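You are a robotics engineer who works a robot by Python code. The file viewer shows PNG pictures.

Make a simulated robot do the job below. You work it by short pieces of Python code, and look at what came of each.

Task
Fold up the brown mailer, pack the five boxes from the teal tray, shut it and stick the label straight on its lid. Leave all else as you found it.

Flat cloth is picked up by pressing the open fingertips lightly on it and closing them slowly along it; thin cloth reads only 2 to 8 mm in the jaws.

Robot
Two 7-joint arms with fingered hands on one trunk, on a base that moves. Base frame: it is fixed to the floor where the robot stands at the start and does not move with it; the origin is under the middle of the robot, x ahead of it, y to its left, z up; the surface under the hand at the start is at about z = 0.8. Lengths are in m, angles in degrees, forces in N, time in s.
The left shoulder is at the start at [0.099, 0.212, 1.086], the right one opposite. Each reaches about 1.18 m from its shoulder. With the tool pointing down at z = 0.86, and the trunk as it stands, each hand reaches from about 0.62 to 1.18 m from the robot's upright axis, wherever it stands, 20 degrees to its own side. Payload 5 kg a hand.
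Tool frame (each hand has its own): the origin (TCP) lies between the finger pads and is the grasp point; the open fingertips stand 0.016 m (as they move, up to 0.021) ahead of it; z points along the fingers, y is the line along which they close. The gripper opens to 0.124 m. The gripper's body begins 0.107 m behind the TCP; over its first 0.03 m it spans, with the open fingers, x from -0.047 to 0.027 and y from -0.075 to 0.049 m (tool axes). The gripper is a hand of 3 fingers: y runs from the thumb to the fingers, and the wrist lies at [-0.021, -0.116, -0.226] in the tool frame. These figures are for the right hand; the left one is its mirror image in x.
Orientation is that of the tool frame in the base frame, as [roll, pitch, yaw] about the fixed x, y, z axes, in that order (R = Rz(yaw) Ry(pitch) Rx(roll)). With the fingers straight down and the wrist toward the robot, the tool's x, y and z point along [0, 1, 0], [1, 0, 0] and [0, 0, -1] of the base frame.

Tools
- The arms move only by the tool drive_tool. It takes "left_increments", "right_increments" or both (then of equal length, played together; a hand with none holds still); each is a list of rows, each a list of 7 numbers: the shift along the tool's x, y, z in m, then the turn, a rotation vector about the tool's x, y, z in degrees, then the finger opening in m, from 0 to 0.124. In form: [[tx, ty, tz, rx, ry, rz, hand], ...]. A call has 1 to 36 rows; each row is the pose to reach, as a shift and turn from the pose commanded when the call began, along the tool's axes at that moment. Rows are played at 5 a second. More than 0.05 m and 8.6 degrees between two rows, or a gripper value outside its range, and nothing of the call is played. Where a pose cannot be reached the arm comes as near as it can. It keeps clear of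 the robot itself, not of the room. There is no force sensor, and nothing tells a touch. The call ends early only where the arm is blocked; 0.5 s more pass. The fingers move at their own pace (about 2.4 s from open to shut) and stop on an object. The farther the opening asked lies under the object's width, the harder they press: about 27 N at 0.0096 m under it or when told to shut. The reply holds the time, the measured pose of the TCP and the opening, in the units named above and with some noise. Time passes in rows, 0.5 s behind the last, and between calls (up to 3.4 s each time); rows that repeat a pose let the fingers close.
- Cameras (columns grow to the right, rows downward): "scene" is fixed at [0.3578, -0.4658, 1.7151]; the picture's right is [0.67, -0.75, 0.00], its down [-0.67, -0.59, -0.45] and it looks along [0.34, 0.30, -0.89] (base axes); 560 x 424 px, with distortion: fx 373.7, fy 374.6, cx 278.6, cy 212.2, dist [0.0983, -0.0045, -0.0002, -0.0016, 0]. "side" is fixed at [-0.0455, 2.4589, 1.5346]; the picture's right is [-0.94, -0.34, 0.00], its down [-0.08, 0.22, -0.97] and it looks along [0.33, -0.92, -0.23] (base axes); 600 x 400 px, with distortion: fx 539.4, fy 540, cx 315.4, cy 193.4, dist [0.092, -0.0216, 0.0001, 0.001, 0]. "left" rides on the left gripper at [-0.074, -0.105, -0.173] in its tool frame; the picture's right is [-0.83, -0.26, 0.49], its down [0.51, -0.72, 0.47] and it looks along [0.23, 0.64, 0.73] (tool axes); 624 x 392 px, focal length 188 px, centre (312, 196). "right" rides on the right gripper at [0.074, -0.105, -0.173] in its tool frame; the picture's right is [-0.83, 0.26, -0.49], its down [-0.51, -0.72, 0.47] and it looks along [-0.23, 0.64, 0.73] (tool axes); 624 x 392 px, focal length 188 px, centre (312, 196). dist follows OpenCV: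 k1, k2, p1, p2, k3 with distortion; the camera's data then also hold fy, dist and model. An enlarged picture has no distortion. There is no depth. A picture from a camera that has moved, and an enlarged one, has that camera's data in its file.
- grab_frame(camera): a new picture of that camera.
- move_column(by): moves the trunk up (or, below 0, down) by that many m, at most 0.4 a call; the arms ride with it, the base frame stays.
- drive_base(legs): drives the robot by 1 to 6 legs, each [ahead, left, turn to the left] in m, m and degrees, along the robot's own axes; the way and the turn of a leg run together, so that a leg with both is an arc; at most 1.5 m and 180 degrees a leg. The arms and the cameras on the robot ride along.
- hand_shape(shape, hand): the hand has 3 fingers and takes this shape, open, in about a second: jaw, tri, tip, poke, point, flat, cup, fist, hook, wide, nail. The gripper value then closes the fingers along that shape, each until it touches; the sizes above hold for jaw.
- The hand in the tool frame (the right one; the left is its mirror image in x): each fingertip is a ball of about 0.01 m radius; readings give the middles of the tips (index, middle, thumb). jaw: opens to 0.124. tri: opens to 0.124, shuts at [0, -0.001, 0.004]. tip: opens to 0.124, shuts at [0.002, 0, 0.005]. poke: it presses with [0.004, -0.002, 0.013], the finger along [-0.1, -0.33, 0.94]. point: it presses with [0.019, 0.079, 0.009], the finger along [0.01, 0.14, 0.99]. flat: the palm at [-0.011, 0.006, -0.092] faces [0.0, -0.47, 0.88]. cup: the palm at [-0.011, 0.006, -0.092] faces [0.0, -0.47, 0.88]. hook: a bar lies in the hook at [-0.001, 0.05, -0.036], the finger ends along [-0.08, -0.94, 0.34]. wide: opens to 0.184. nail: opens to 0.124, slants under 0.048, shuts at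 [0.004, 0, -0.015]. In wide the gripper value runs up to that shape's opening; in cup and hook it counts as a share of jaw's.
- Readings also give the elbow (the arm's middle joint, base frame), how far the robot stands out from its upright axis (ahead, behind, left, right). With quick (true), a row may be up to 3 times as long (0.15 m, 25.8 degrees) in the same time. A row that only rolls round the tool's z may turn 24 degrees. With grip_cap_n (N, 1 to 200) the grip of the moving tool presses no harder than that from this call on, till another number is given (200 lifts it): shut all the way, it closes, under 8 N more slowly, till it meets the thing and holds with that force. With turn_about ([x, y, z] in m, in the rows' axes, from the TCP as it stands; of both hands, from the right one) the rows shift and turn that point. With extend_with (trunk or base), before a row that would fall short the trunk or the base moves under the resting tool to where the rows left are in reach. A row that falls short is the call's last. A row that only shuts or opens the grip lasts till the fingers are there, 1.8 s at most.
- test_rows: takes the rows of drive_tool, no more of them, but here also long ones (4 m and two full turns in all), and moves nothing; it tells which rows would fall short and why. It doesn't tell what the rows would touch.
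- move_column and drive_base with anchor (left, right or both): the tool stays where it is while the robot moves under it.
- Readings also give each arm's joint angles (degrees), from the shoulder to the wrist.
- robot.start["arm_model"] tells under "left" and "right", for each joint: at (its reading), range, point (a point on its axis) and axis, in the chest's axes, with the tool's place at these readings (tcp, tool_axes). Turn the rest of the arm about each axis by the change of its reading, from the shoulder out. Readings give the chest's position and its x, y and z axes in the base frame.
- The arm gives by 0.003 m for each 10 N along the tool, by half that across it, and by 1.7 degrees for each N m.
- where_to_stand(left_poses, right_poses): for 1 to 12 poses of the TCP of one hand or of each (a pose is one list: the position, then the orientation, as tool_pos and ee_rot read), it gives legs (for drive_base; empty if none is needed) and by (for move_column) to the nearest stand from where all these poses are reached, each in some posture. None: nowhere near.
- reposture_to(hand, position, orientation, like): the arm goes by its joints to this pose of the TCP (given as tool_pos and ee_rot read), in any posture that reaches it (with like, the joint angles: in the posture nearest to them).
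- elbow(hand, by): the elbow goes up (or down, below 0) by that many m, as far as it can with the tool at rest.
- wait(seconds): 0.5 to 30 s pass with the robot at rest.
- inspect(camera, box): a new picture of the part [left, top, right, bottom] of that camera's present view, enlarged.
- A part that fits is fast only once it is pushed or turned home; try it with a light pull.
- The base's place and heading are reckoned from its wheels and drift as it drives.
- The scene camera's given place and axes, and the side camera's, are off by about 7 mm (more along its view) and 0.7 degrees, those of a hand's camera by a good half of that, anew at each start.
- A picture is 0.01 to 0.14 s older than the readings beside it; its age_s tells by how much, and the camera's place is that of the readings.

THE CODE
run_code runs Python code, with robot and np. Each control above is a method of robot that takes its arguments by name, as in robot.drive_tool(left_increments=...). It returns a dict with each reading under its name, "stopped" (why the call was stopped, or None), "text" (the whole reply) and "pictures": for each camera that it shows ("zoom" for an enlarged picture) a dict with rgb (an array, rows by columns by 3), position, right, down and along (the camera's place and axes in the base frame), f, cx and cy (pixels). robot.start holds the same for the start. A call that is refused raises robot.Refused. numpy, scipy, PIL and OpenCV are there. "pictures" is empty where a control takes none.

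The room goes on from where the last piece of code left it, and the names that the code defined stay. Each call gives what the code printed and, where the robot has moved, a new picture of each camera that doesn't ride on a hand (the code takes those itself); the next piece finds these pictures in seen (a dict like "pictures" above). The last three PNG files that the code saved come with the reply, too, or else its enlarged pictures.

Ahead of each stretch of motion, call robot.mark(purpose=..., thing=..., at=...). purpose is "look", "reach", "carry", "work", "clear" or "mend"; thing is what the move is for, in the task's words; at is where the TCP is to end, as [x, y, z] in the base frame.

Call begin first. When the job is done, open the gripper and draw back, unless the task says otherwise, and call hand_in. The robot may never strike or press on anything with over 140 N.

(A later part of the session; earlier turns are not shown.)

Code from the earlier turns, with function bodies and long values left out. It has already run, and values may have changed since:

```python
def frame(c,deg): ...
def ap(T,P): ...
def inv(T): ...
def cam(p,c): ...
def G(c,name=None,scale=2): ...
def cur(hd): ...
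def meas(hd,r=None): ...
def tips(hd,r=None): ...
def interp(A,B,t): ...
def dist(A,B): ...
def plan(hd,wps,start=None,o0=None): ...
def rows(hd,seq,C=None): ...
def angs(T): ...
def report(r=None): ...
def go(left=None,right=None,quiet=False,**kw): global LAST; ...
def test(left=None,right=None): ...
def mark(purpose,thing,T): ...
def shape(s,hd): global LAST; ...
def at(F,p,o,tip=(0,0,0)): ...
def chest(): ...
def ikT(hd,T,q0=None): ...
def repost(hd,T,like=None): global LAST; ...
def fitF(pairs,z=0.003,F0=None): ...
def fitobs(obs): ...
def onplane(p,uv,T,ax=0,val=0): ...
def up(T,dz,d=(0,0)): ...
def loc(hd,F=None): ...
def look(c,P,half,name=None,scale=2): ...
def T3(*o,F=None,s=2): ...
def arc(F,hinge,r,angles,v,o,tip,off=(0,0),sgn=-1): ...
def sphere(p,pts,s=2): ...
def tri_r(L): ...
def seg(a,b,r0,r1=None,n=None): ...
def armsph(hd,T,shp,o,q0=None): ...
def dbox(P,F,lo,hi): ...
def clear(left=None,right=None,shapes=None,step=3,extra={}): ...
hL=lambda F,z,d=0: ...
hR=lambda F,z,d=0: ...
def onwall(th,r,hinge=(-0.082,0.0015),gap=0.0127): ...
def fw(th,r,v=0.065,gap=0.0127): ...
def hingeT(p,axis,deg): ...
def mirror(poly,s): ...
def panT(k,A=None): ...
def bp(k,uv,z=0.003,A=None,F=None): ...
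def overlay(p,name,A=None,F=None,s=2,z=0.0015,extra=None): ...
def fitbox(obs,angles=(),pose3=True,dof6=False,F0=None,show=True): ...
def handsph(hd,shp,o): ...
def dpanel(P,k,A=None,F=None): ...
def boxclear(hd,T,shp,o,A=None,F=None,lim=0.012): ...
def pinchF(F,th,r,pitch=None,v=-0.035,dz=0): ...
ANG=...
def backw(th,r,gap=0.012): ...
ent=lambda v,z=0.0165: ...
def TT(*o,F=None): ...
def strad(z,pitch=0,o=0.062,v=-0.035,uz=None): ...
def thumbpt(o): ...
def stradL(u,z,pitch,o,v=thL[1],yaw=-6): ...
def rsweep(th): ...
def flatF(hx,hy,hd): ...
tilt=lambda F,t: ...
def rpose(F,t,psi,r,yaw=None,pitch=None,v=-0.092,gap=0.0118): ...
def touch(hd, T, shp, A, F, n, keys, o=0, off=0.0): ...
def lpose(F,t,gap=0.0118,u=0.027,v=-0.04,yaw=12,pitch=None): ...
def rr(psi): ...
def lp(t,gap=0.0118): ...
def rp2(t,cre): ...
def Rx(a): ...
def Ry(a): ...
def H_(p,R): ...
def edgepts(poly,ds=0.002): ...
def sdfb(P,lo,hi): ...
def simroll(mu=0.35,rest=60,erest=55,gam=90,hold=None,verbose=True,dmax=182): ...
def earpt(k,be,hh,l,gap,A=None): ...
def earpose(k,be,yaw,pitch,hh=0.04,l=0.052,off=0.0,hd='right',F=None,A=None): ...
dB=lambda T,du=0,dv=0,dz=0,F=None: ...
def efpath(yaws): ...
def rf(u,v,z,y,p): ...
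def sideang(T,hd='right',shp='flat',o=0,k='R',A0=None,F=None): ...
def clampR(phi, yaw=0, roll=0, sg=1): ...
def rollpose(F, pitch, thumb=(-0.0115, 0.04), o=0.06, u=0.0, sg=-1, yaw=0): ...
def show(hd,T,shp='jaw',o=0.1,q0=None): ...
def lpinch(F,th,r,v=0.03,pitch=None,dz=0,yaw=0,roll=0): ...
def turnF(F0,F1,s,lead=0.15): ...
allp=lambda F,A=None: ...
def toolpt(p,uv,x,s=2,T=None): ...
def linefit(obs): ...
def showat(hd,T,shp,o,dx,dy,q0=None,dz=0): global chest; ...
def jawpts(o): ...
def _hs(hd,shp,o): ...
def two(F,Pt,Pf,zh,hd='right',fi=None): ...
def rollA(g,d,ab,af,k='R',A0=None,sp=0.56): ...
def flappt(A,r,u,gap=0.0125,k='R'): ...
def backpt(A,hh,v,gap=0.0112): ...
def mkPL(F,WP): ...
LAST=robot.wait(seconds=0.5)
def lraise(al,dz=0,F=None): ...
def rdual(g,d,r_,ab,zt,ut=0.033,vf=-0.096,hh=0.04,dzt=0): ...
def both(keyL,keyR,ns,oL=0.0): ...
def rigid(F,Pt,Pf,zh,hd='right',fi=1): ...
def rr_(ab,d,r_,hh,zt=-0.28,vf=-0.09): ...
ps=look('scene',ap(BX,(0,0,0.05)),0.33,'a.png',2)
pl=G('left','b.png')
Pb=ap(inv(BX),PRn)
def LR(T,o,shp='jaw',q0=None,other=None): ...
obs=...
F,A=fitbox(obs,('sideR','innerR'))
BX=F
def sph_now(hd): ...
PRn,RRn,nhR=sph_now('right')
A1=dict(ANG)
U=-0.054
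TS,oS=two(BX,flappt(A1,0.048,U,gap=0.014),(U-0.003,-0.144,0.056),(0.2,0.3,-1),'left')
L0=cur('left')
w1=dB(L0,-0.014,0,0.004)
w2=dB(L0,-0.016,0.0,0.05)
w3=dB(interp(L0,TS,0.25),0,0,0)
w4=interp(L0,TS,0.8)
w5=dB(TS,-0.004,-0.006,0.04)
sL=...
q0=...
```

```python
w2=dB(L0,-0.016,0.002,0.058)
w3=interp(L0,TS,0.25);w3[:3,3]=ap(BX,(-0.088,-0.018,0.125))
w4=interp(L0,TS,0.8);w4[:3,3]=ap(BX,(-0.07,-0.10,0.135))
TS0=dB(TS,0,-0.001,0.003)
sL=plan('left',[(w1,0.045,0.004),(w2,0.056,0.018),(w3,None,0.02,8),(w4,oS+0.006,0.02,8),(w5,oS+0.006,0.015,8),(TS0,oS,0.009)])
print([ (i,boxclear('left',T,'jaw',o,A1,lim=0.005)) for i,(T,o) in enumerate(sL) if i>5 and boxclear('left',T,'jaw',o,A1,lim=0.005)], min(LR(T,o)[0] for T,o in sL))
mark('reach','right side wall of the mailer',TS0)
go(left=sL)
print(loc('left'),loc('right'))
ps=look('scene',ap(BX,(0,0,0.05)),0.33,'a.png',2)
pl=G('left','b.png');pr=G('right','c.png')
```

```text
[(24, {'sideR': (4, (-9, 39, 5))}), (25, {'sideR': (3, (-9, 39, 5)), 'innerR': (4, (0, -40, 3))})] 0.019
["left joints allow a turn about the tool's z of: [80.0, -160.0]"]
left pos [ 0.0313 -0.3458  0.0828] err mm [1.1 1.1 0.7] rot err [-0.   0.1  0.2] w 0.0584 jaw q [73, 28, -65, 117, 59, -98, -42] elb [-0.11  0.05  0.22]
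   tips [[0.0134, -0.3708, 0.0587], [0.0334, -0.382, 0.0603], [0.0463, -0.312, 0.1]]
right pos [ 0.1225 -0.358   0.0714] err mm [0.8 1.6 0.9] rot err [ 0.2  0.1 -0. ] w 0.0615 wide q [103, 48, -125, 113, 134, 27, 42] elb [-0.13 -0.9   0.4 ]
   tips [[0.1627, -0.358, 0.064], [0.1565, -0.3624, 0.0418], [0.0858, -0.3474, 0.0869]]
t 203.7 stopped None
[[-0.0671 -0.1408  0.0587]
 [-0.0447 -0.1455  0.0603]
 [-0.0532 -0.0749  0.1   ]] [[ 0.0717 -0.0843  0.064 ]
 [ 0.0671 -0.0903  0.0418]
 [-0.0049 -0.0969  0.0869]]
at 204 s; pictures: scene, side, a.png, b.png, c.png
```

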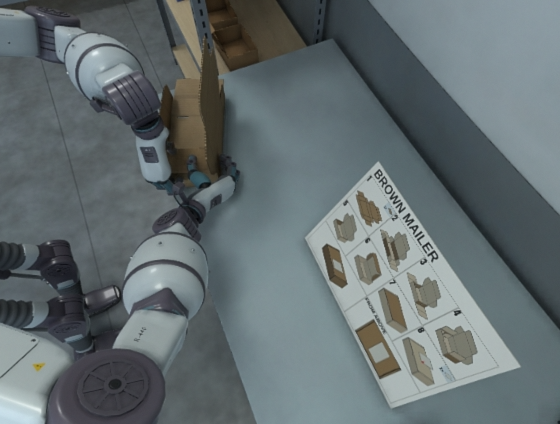

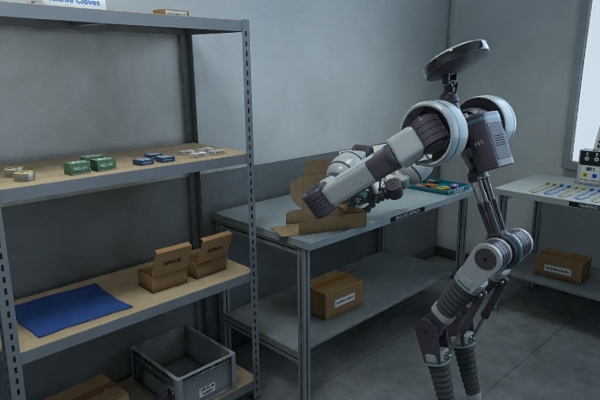

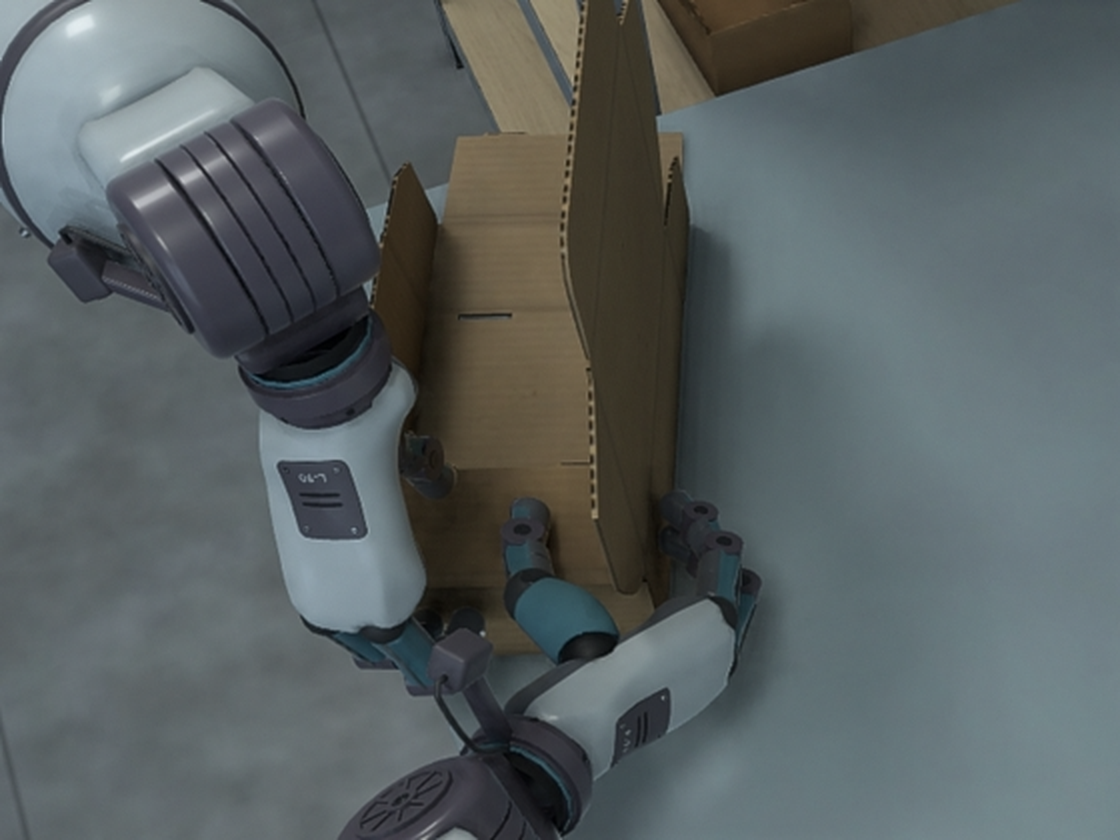

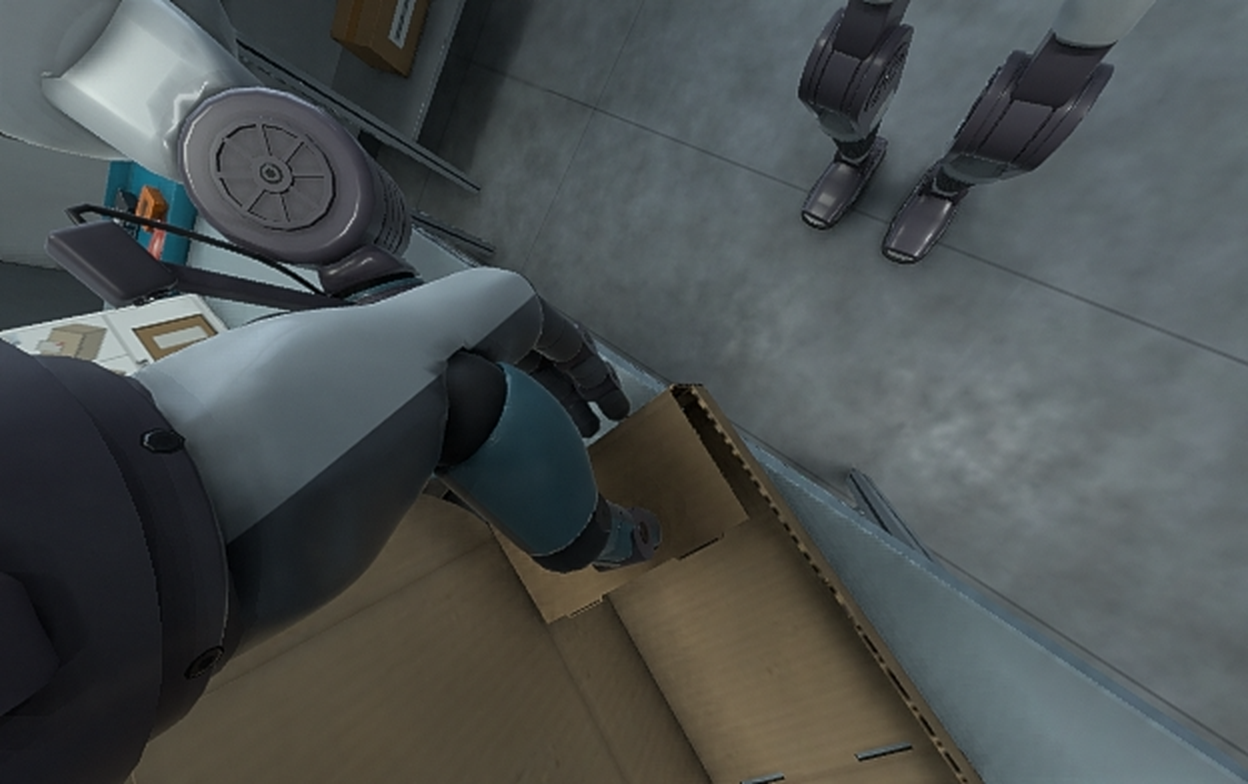

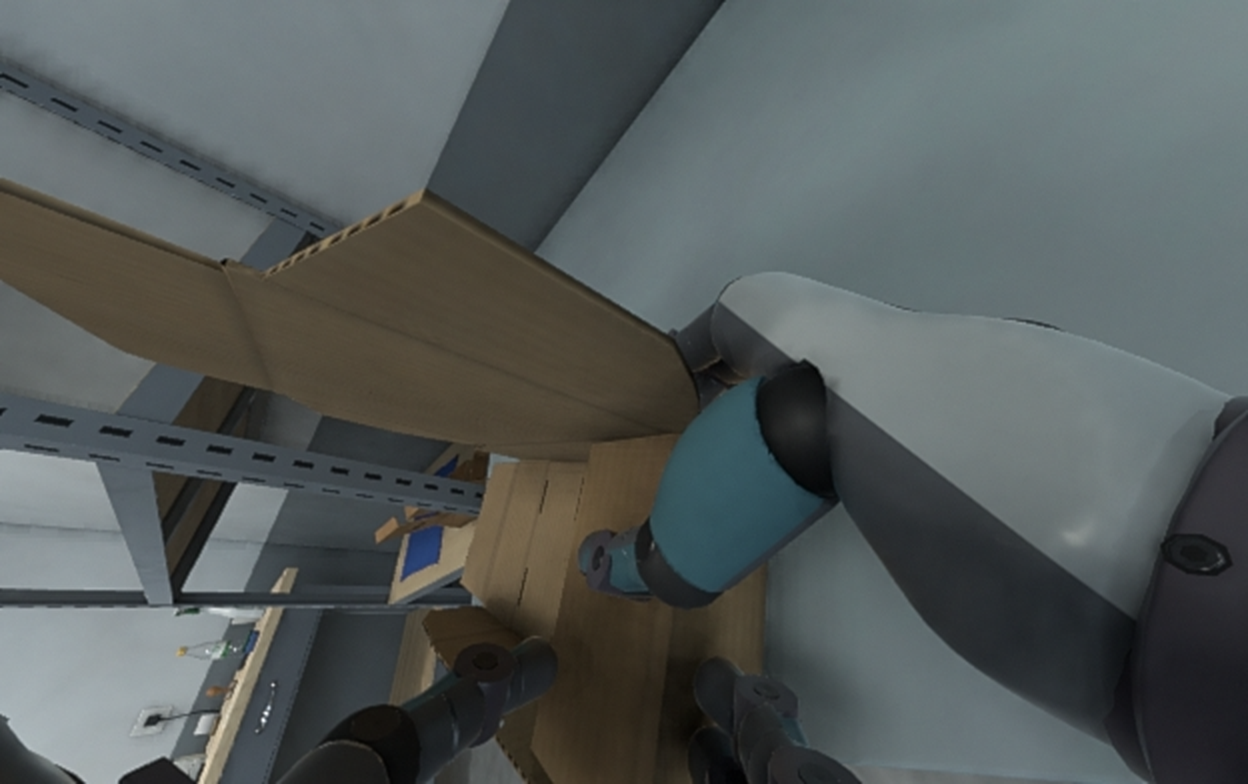

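```python
obs=[('innerR',(0.0755,-0.279,0.0),pl,(549,622),2),('innerR',(-0.0755,-0.279,0.0),pl,(749,517),2),('spineR',(-0.079,-0.204,0.0),pl,(671,388),2),
('base',(-0.027,0.1218),pl,(857,757),2),('base',(-0.06,0.1218),pl,(912,747),2),
('base',(-0.06,0.1218),ps,(458,316),2),('base',(-0.027,0.1218),ps,(512,316),2),('innerL',(-0.0755,0.279),ps,(457,135),2),('innerL',(0.0755,0.279),ps,(682,134),2),
('innerR',(0.0755,-0.279,0.0),pr,(591,445),2),('innerR',(-0.0755,-0.279,0.0),pr,(532,752),2),('efL',(-0.149,0.176),ps,(397,182),2),('dustR',(0.285,-0.1805,0.0015),pr,(426,191),2),('tuck',(0.315,-0.113,0.0015),pr,(226,262),2)]
F,A=fitbox(obs,('sideR','innerR','front','back'))
F6,A6=fitbox(obs,('sideR','innerR','front','back'),dof6=True)
overlay(ps,'a.png',A,F);overlay(pl,'b.png',A,F);overlay(pr,'c.png',A,F)
print(loc('left',F),loc('right',F))
```

```text
pose [ 0.1042 -0.2545  0.    ] [ -0.    0.  -22.6] {'sideR': np.float64(88.4), 'innerR': np.float64(34.1), 'front': np.float64(82.8), 'back': np.float64(91.1)} res mm [1.6 1.8 1.3 3.4 3.3 1.9 0.6 2.1 1.2 1.9 2.8 1.6 2.3 2.9]
pose [ 0.1024 -0.2579  0.0035] [  0.3   0.3 -22.8] {'sideR': np.float64(91.5), 'innerR': np.float64(33.2), 'front': np.float64(83.6), 'back': np.float64(91.8)} res mm [1.4 1.7 0.9 1.7 2.3 1.  0.8 0.5 1.5 2.  2.8 2.5 0.2 0.8]
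[[-0.0391 -0.1423  0.0587]
 [-0.0163 -0.1449  0.0603]
 [-0.0314 -0.0753  0.1   ]] [[ 0.0938 -0.073   0.064 ]
 [ 0.0898 -0.0795  0.0418]
 [ 0.0187 -0.0928  0.0869]]
at 204 s; pictures: a.png, b.png, c.png
```

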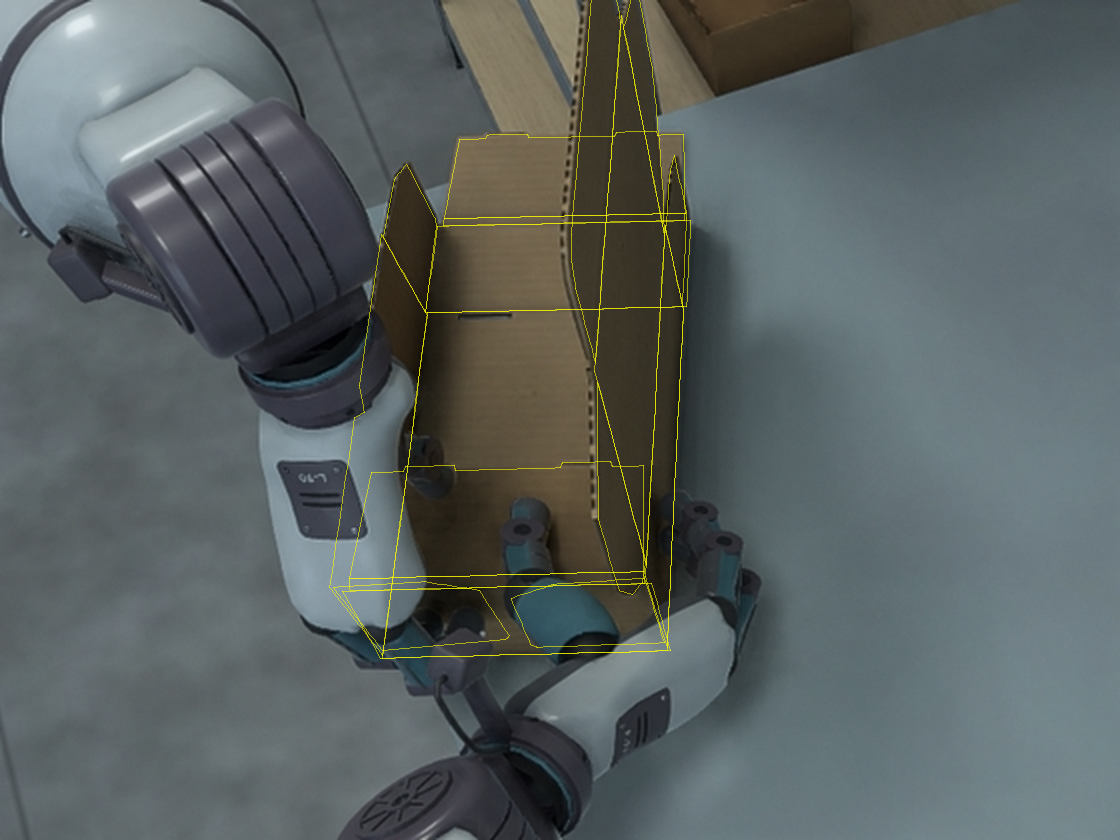

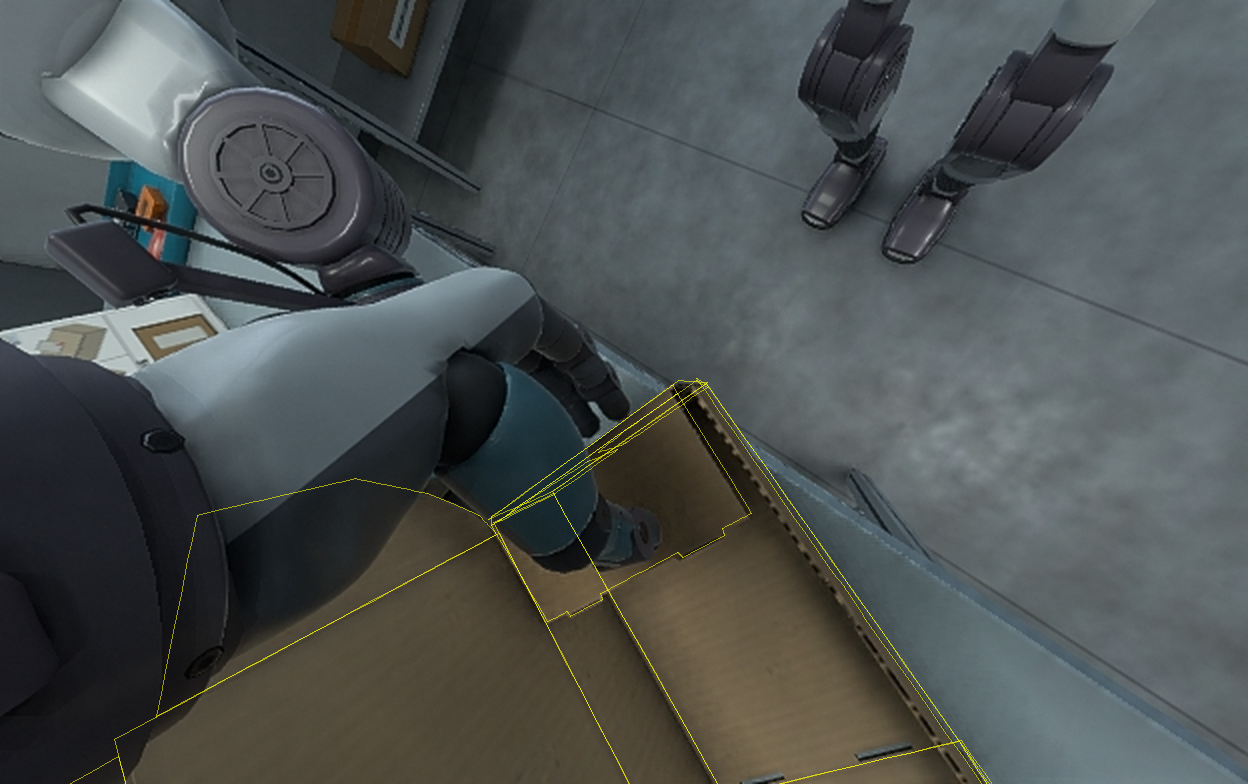

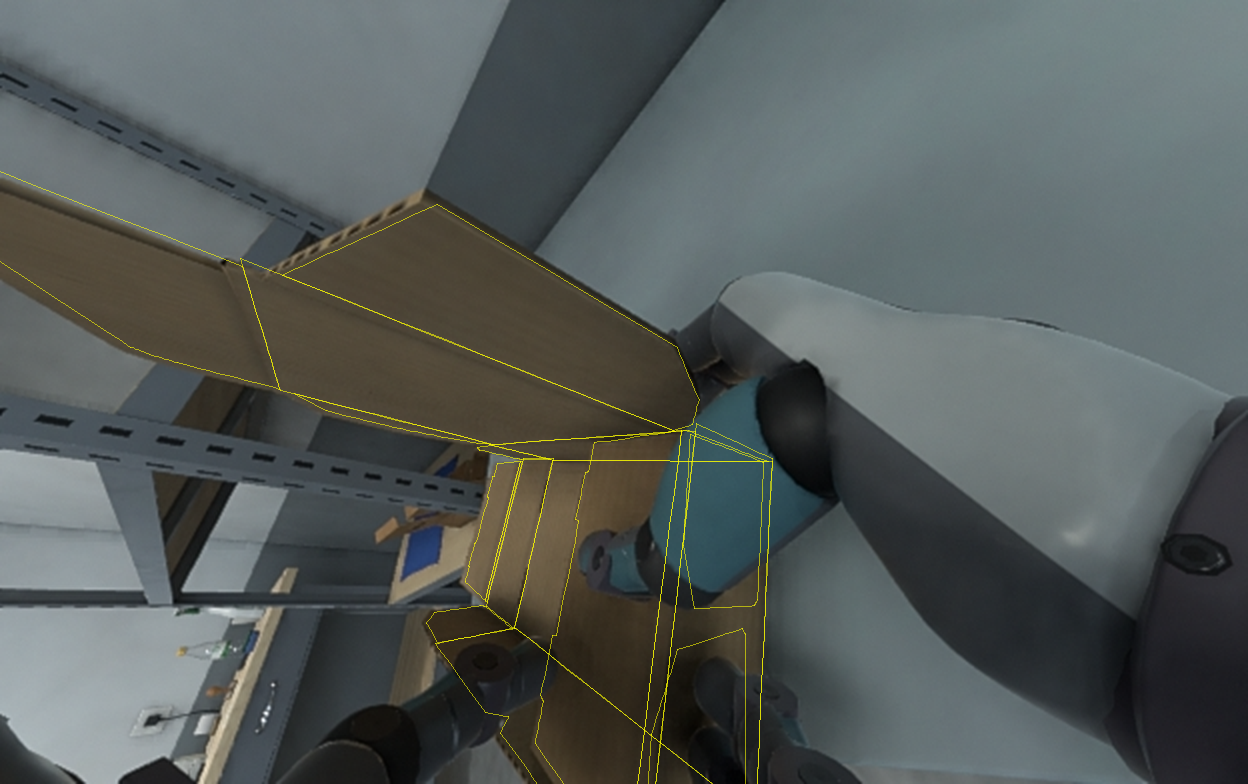

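```python
BX=frame((0.1035,-0.2558,0),-22.7);ANG.update({'sideR':89.5,'spineR':59,'innerR':34,'front':83,'back':91})
print(LAST['right_fingertips'],LAST['left_fingertips'])
PRn,RRn,nhR=sph_now('right')
U=-0.033
def lroll(d,r,zf,gap=0.0118,vf=-0.1405,u=U,zu=0.15):
    A=rollA(90,d,91,83,sp=0.5 if d>120 else 0.56);return two(BX,flappt(A,r,u,gap=gap),(u+0.003,vf,zf),(zu,0.2,-1),'left')
keys=[lroll(94,0.047,0.054),lroll(110,0.047,0.049),lroll(125,0.046,0.044),lroll(140,0.045,0.04)]
for T,o in keys:
    Tb=inv(BX)@T;print(Tb[:3,3],round(o,4),Tb[:3,1].round(2),LR(T,o)[:3],boxclear('left',T,'jaw',o,lim=0.0))
sL=plan('left',[(T,o,0.005,3) for T,o in keys]);print(len(sL))
mark('work','right inner wall of the mailer',keys[-1][0])
go(left=sL)
print(loc('left'),loc('right'));print(LAST['right_fingertips'],LAST['left_fingertips'])
ps=look('scene',ap(BX,(0,0,0.05)),0.33,'a.png',2)
pl=G('left','b.png');pr=G('right','c.png')
```

```text
[[0.0075, 0.0399, 0.0047], [-0.0158, 0.0422, 0.0049], [0.0031, -0.0409, 0.004]] [[-0.0076, 0.038, 0.0048], [0.0153, 0.0394, 0.0056], [0.0, -0.0406, 0.0036]]
[-0.0338 -0.1097  0.0739] 0.0528 [-0.01 -0.9  -0.44] (0.032, [-0.033, -0.075, 0.087], 0.07) {'sideR': (0, (-9, 36, 5)), 'innerR': (-2, (0, -37, 3))}
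[-0.0339 -0.1088  0.0645] 0.05 [-0.01 -0.95 -0.33] (0.033, [-0.034, -0.074, 0.081], 0.067) {'sideR': (0, (-9, 35, 5)), 'innerR': (-10, (0, -36, 3))}
[-0.0339 -0.1104  0.0562] 0.0444 [-0.01 -0.97 -0.25] (0.034, [-0.035, -0.075, 0.077], 0.067) {'innerR': (-13, (0, -39, -11))}
[-0.0339 -0.1132  0.0489] 0.0368 [-0.01 -0.99 -0.16] (0.035, [-0.037, -0.077, 0.082], 0.068) {'innerR': (-10, (0, -41, -18))}
9
["left joints allow a turn about the tool's z of: [120.0, -200.0]"]
left pos [ 0.0308 -0.347   0.0511] err mm [2.2 0.1 2.2] rot err [0.  0.2 0.1] w 0.0371 jaw q [65, 33, -56, 114, 71, -83, -52] elb [-0.17  0.1   0.19]
   tips [[0.0142, -0.3673, 0.0408], [0.0345, -0.3778, 0.0435], [0.0422, -0.3213, 0.0529]]
right pos [ 0.1222 -0.3581  0.0709] err mm [0.5 1.5 0.4] rot err [ 0.1 -0.1  0. ] w 0.0736 wide q [103, 48, -125, 113, 133, 27, 41] elb [-0.13 -0.9   0.41]
   tips [[0.1683, -0.3577, 0.0623], [0.1611, -0.3626, 0.0397], [0.0784, -0.3468, 0.0863]]
t 206.0 stopped None
[[-0.0394 -0.1373  0.0408]
 [-0.0166 -0.1392  0.0435]
 [-0.0312 -0.0841  0.0529]] [[ 0.0991 -0.069   0.0623]
 [ 0.0944 -0.0763  0.0397]
 [ 0.012  -0.0936  0.0863]]
[[0.0085, 0.0457, 0.0059], [-0.0157, 0.0472, 0.0056], [0.0007, -0.0476, 0.0042]] [[-0.0079, 0.0266, 0.005], [0.0151, 0.0277, 0.0053], [-0.0001, -0.028, 0.0028]]
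at 206 s; pictures: scene, side, a.png, b.png, c.png
```

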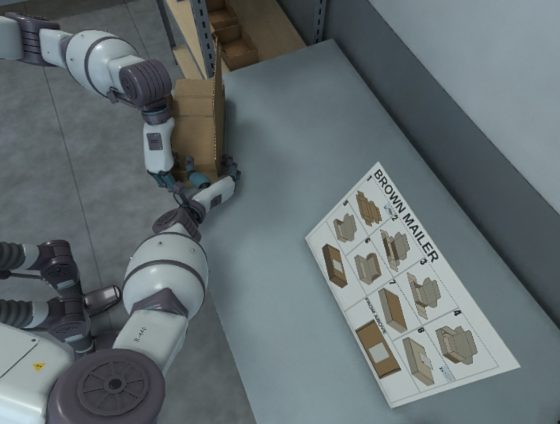

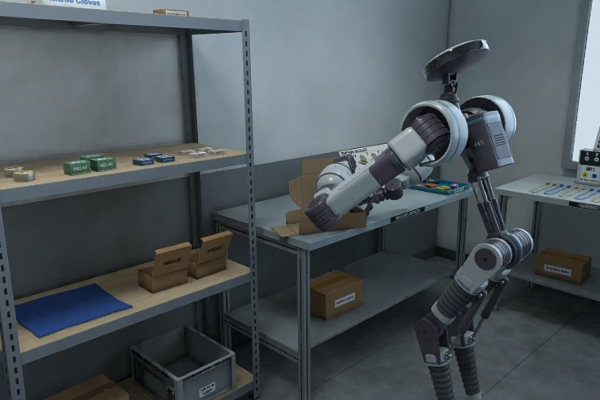

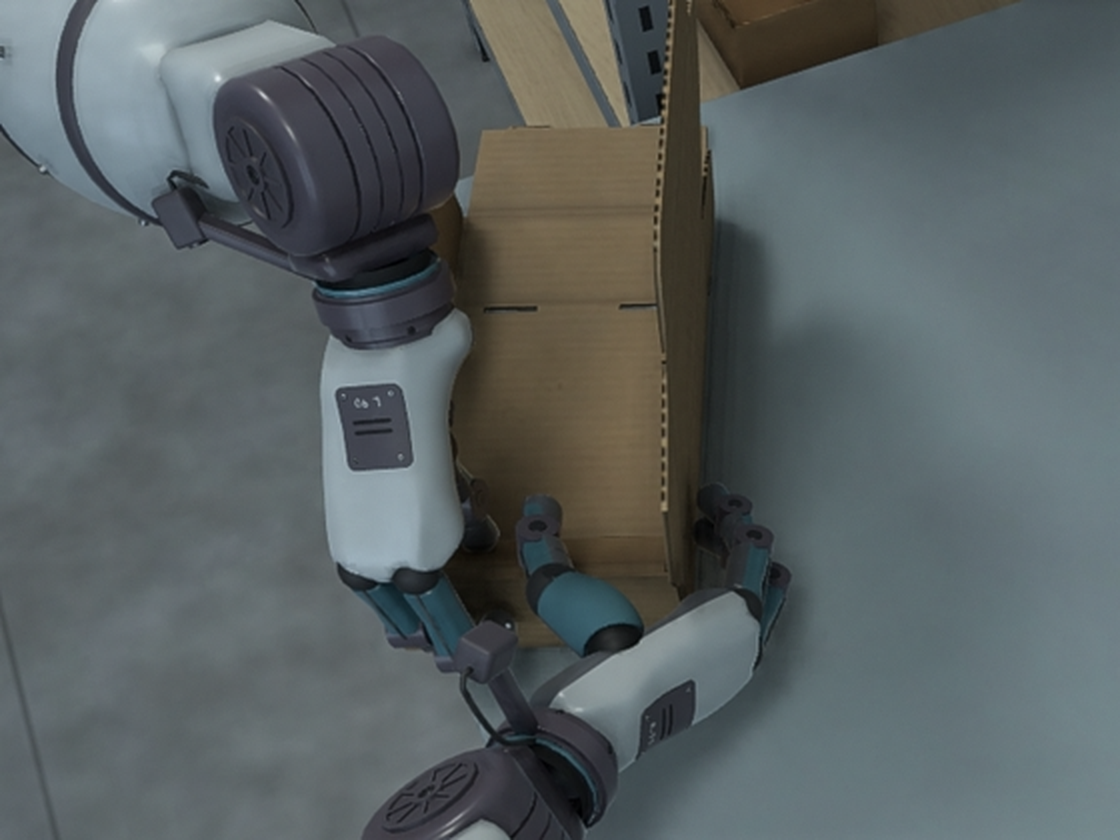

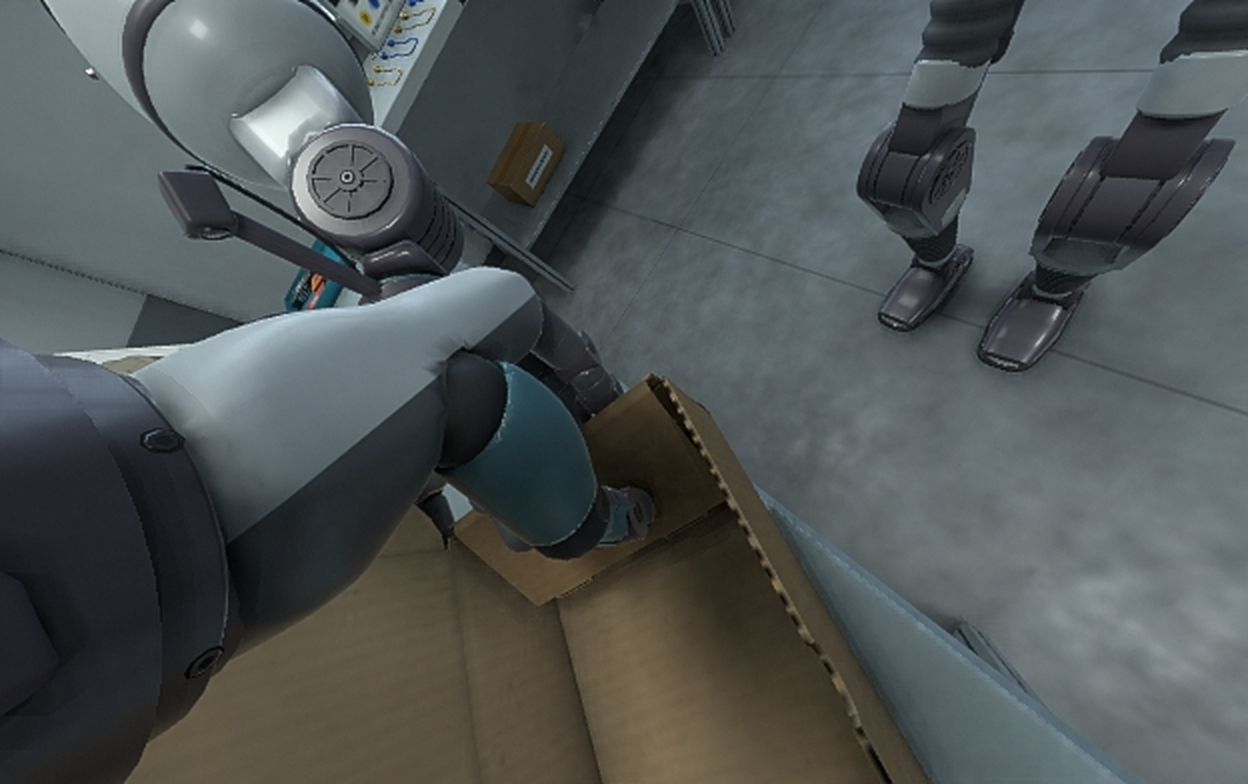

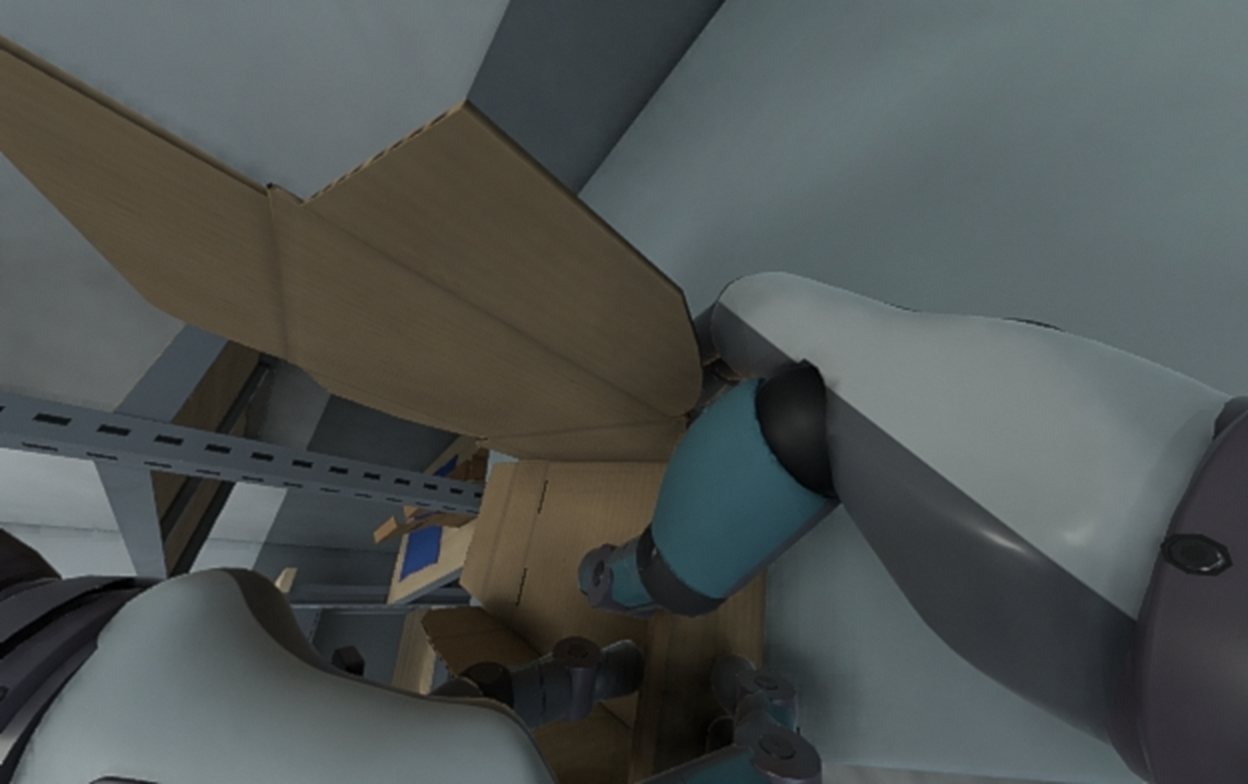

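```python
PRn,RRn,nhR=sph_now('right')
keys=[lroll(153,0.045,0.037),lroll(166,0.044,0.035),lroll(178,0.043,0.034)]
for T,o in keys:
    Tb=inv(BX)@T;print(Tb[:3,3],round(o,4),Tb[:3,1].round(2),LR(T,o)[:3],boxclear('left',T,'jaw',o,rollA(90,180,90,85,sp=0.5),lim=0.0))
keys[-1]=(keys[-1][0],0.008)
sL=plan('left',[(T,o,0.004,3) for T,o in keys]);sL+=[(sL[-1][0],0.0)]*3;print(len(sL))
TR=dB(cur('right'),-0.005,0,0.002)
sR=plan('right',[(TR,None,0.002)])
go(left=sL,right=sR)
print(loc('left'),loc('right'));print(LAST['right_fingertips'],LAST['left_fingertips'])
ps=look('scene',ap(BX,(0,-0.05,0.05)),0.22,'a.png',2)
pl=look('left',ap(BX,(0,-0.11,0.03)),0.2,'b.png');pr=G('right','c.png')
```

```text
[-0.0339 -0.1163  0.0432] 0.0292 [-0.02 -1.   -0.08] (0.03, [-0.039, -0.079, 0.081], 0.069) {}
[-0.034  -0.1204  0.0394] 0.0202 [-0.02 -1.   -0.01] (0.03, [-0.039, -0.082, 0.074], 0.07) {}
[-0.034  -0.1245  0.0373] 0.0113 [-0.02 -1.    0.06] (0.031, [-0.041, -0.083, 0.078], 0.073) {}
9
["left joints allow a turn about the tool's z of: [190.0, -190.0]", "right joints allow a turn about the tool's z of: [170.0, -300.0]"]
left pos [ 0.0238 -0.3567  0.0394] err mm [-0.3  0.9  2.1] rot err [0.  0.3 0. ] w 0.0232 jaw q [59, 35, -51, 111, 80, -75, -61] elb [-0.2   0.11  0.17]
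   tips [[0.0092, -0.3718, 0.0343], [0.0293, -0.3811, 0.0393], [0.0302, -0.3395, 0.0357]]
right pos [ 0.1171 -0.3573  0.0719] err mm [ 0.   0.4 -0.6] rot err [ 0.1 -0.2  0. ] w 0.0731 wide q [103, 48, -125, 114, 134, 28, 41] elb [-0.13 -0.9   0.4 ]
   tips [[0.1632, -0.3568, 0.0634], [0.1554, -0.3629, 0.0419], [0.0732, -0.3459, 0.0872]]
t 208.7 stopped None
[[-0.0422 -0.1434  0.0343]
 [-0.0201 -0.1442  0.0393]
 [-0.0353 -0.1055  0.0357]] [[ 0.094  -0.0701  0.0634]
 [ 0.0892 -0.0788  0.0419]
 [ 0.0069 -0.0948  0.0872]]
[[0.0085, 0.0457, 0.0059], [-0.0151, 0.0464, 0.0042], [0.0007, -0.0476, 0.0042]] [[-0.0081, 0.0194, 0.005], [0.0145, 0.02, 0.0039], [-0.0015, -0.0185, 0.0023]]
at 209 s; pictures: scene, side, a.png, b.png, c.png
```

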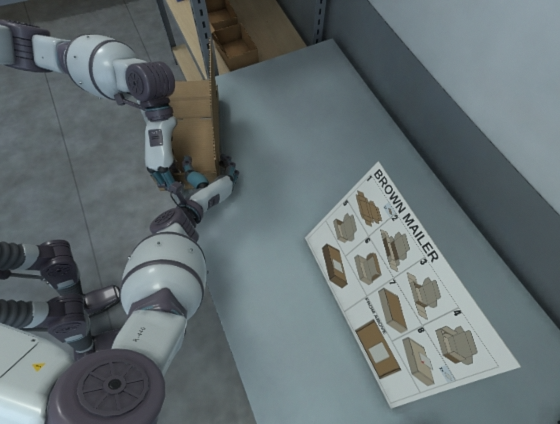

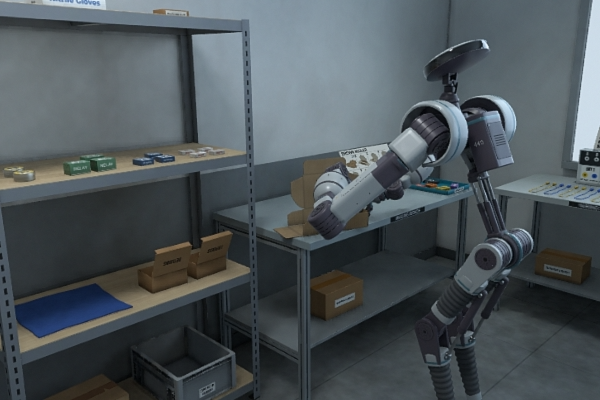

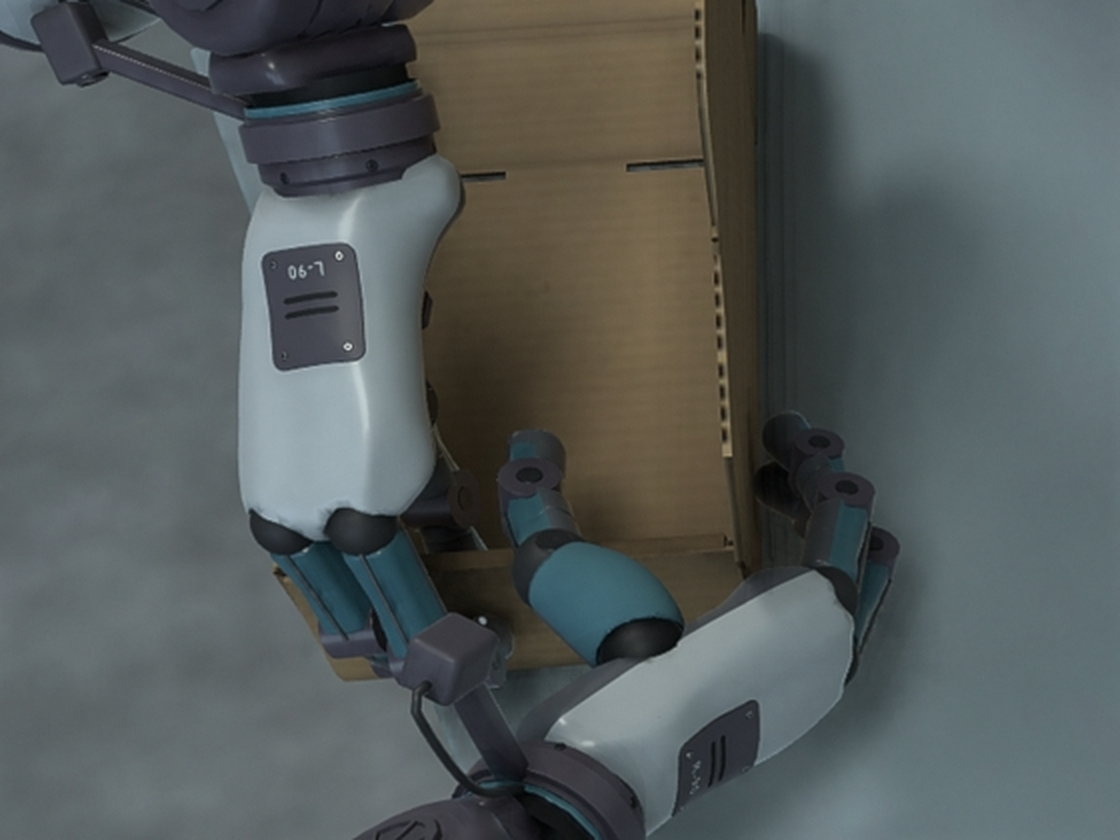

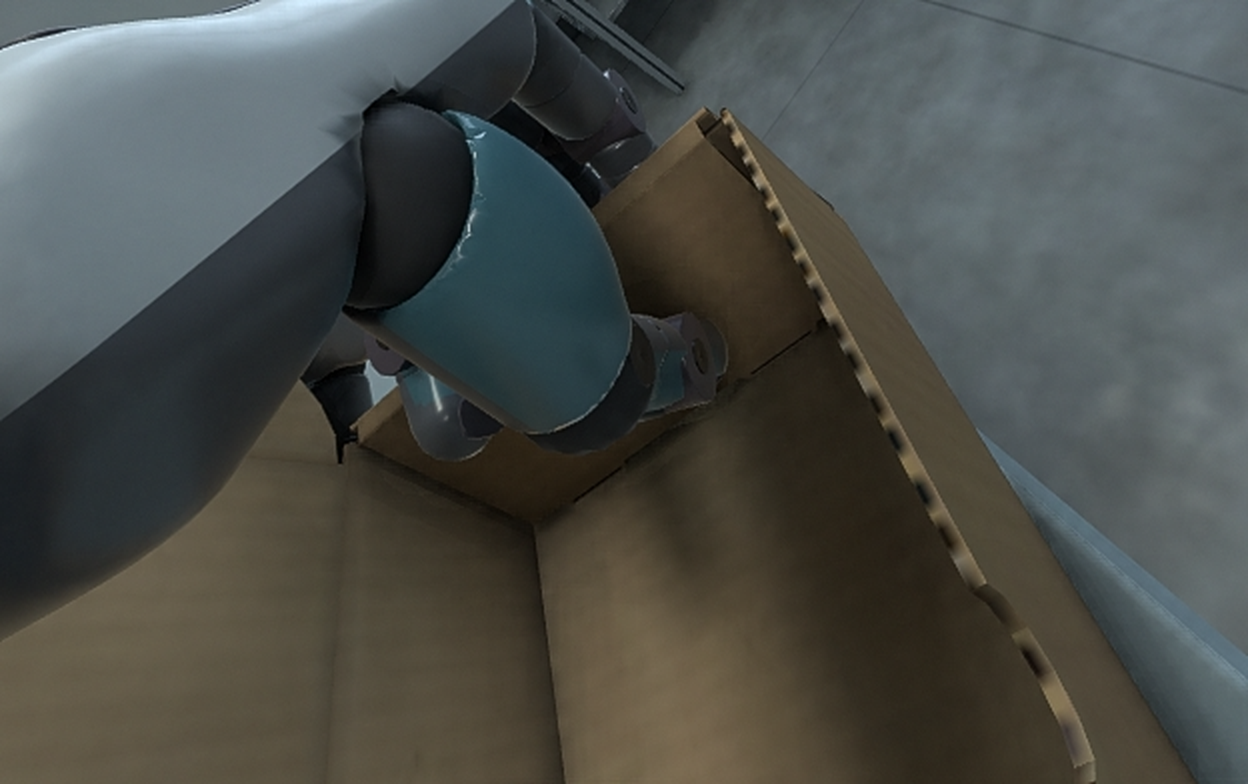

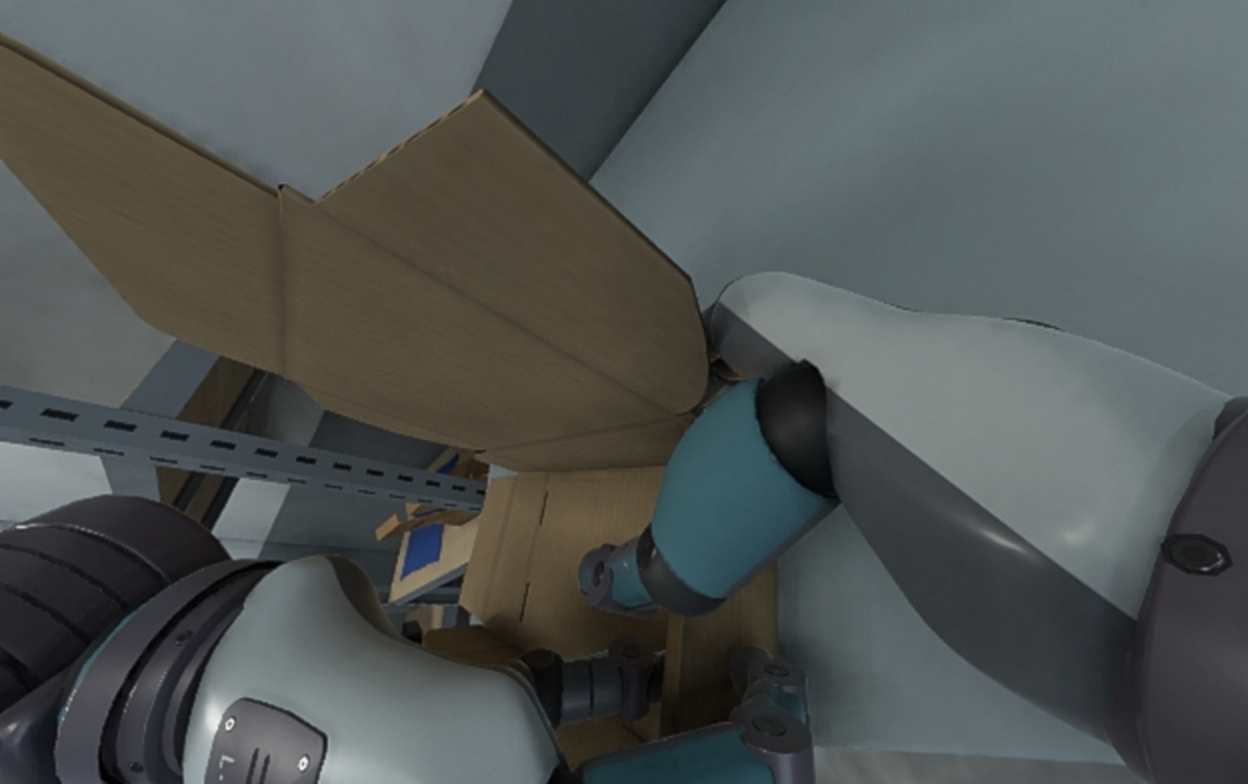

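```python
p1=look('left',ap(BX,(-0.045,-0.108,0.003)),0.07,'a.png');p2=look('left',ap(BX,(-0.08,-0.125,0.07)),0.04,'b.png');p3=look('scene',ap(BX,(0.04,-0.12,0.05)),0.08,'c.png')
print(LAST['text'])
```

```text
time_s: 208.7
left_tool_pos: [0.5928, 0.1069, 0.8392]
left_ee_rot: [176.4, -9.8, -48.0]
left_width: 0.0232
left_shape: jaw
left_fingertips: [[-0.0081, 0.0194, 0.005], [0.0145, 0.02, 0.0039], [-0.0015, -0.0185, 0.0023]]
left_joint angles: [58.8, 34.8, -50.8, 111.4, 80.2, -75.3, -61.2]
left_elbow: [0.5805, 0.6255, 0.9675]
right_tool_pos: [0.6774, 0.0675, 0.8717]
right_ee_rot: [-124.6, -66.6, 3.2]
right_width: 0.0731
right_shape: wide
right_fingertips: [[0.0085, 0.0457, 0.0059], [-0.0151, 0.0464, 0.0042], [0.0007, -0.0476, 0.0042]]
right_joint angles: [103.0, 48.1, -125.1, 113.7, 134.0, 27.9, 40.7]
right_elbow: [0.226, -0.3226, 1.2041]
left joints allow a turn about the tool's z of: [190.0, -190.0]
right joints allow a turn about the tool's z of: [170.0, -300.0]
trunk travel left (down, up): [-0.475, 0.089]
robot x, y, heading: [0.0959, 0.3429, -24.6]
stands out: [0.717, 0.26, 0.554, 0.642]
chest position: [0.1351, 0.3228, 1.2925]
chest axes: [[0.8378, -0.3829, -0.3893], [0.4158, 0.9095, 0.0001], [0.354, -0.1619, 0.9211]]
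at 209 s; pictures: a.png, b.png, c.png
```

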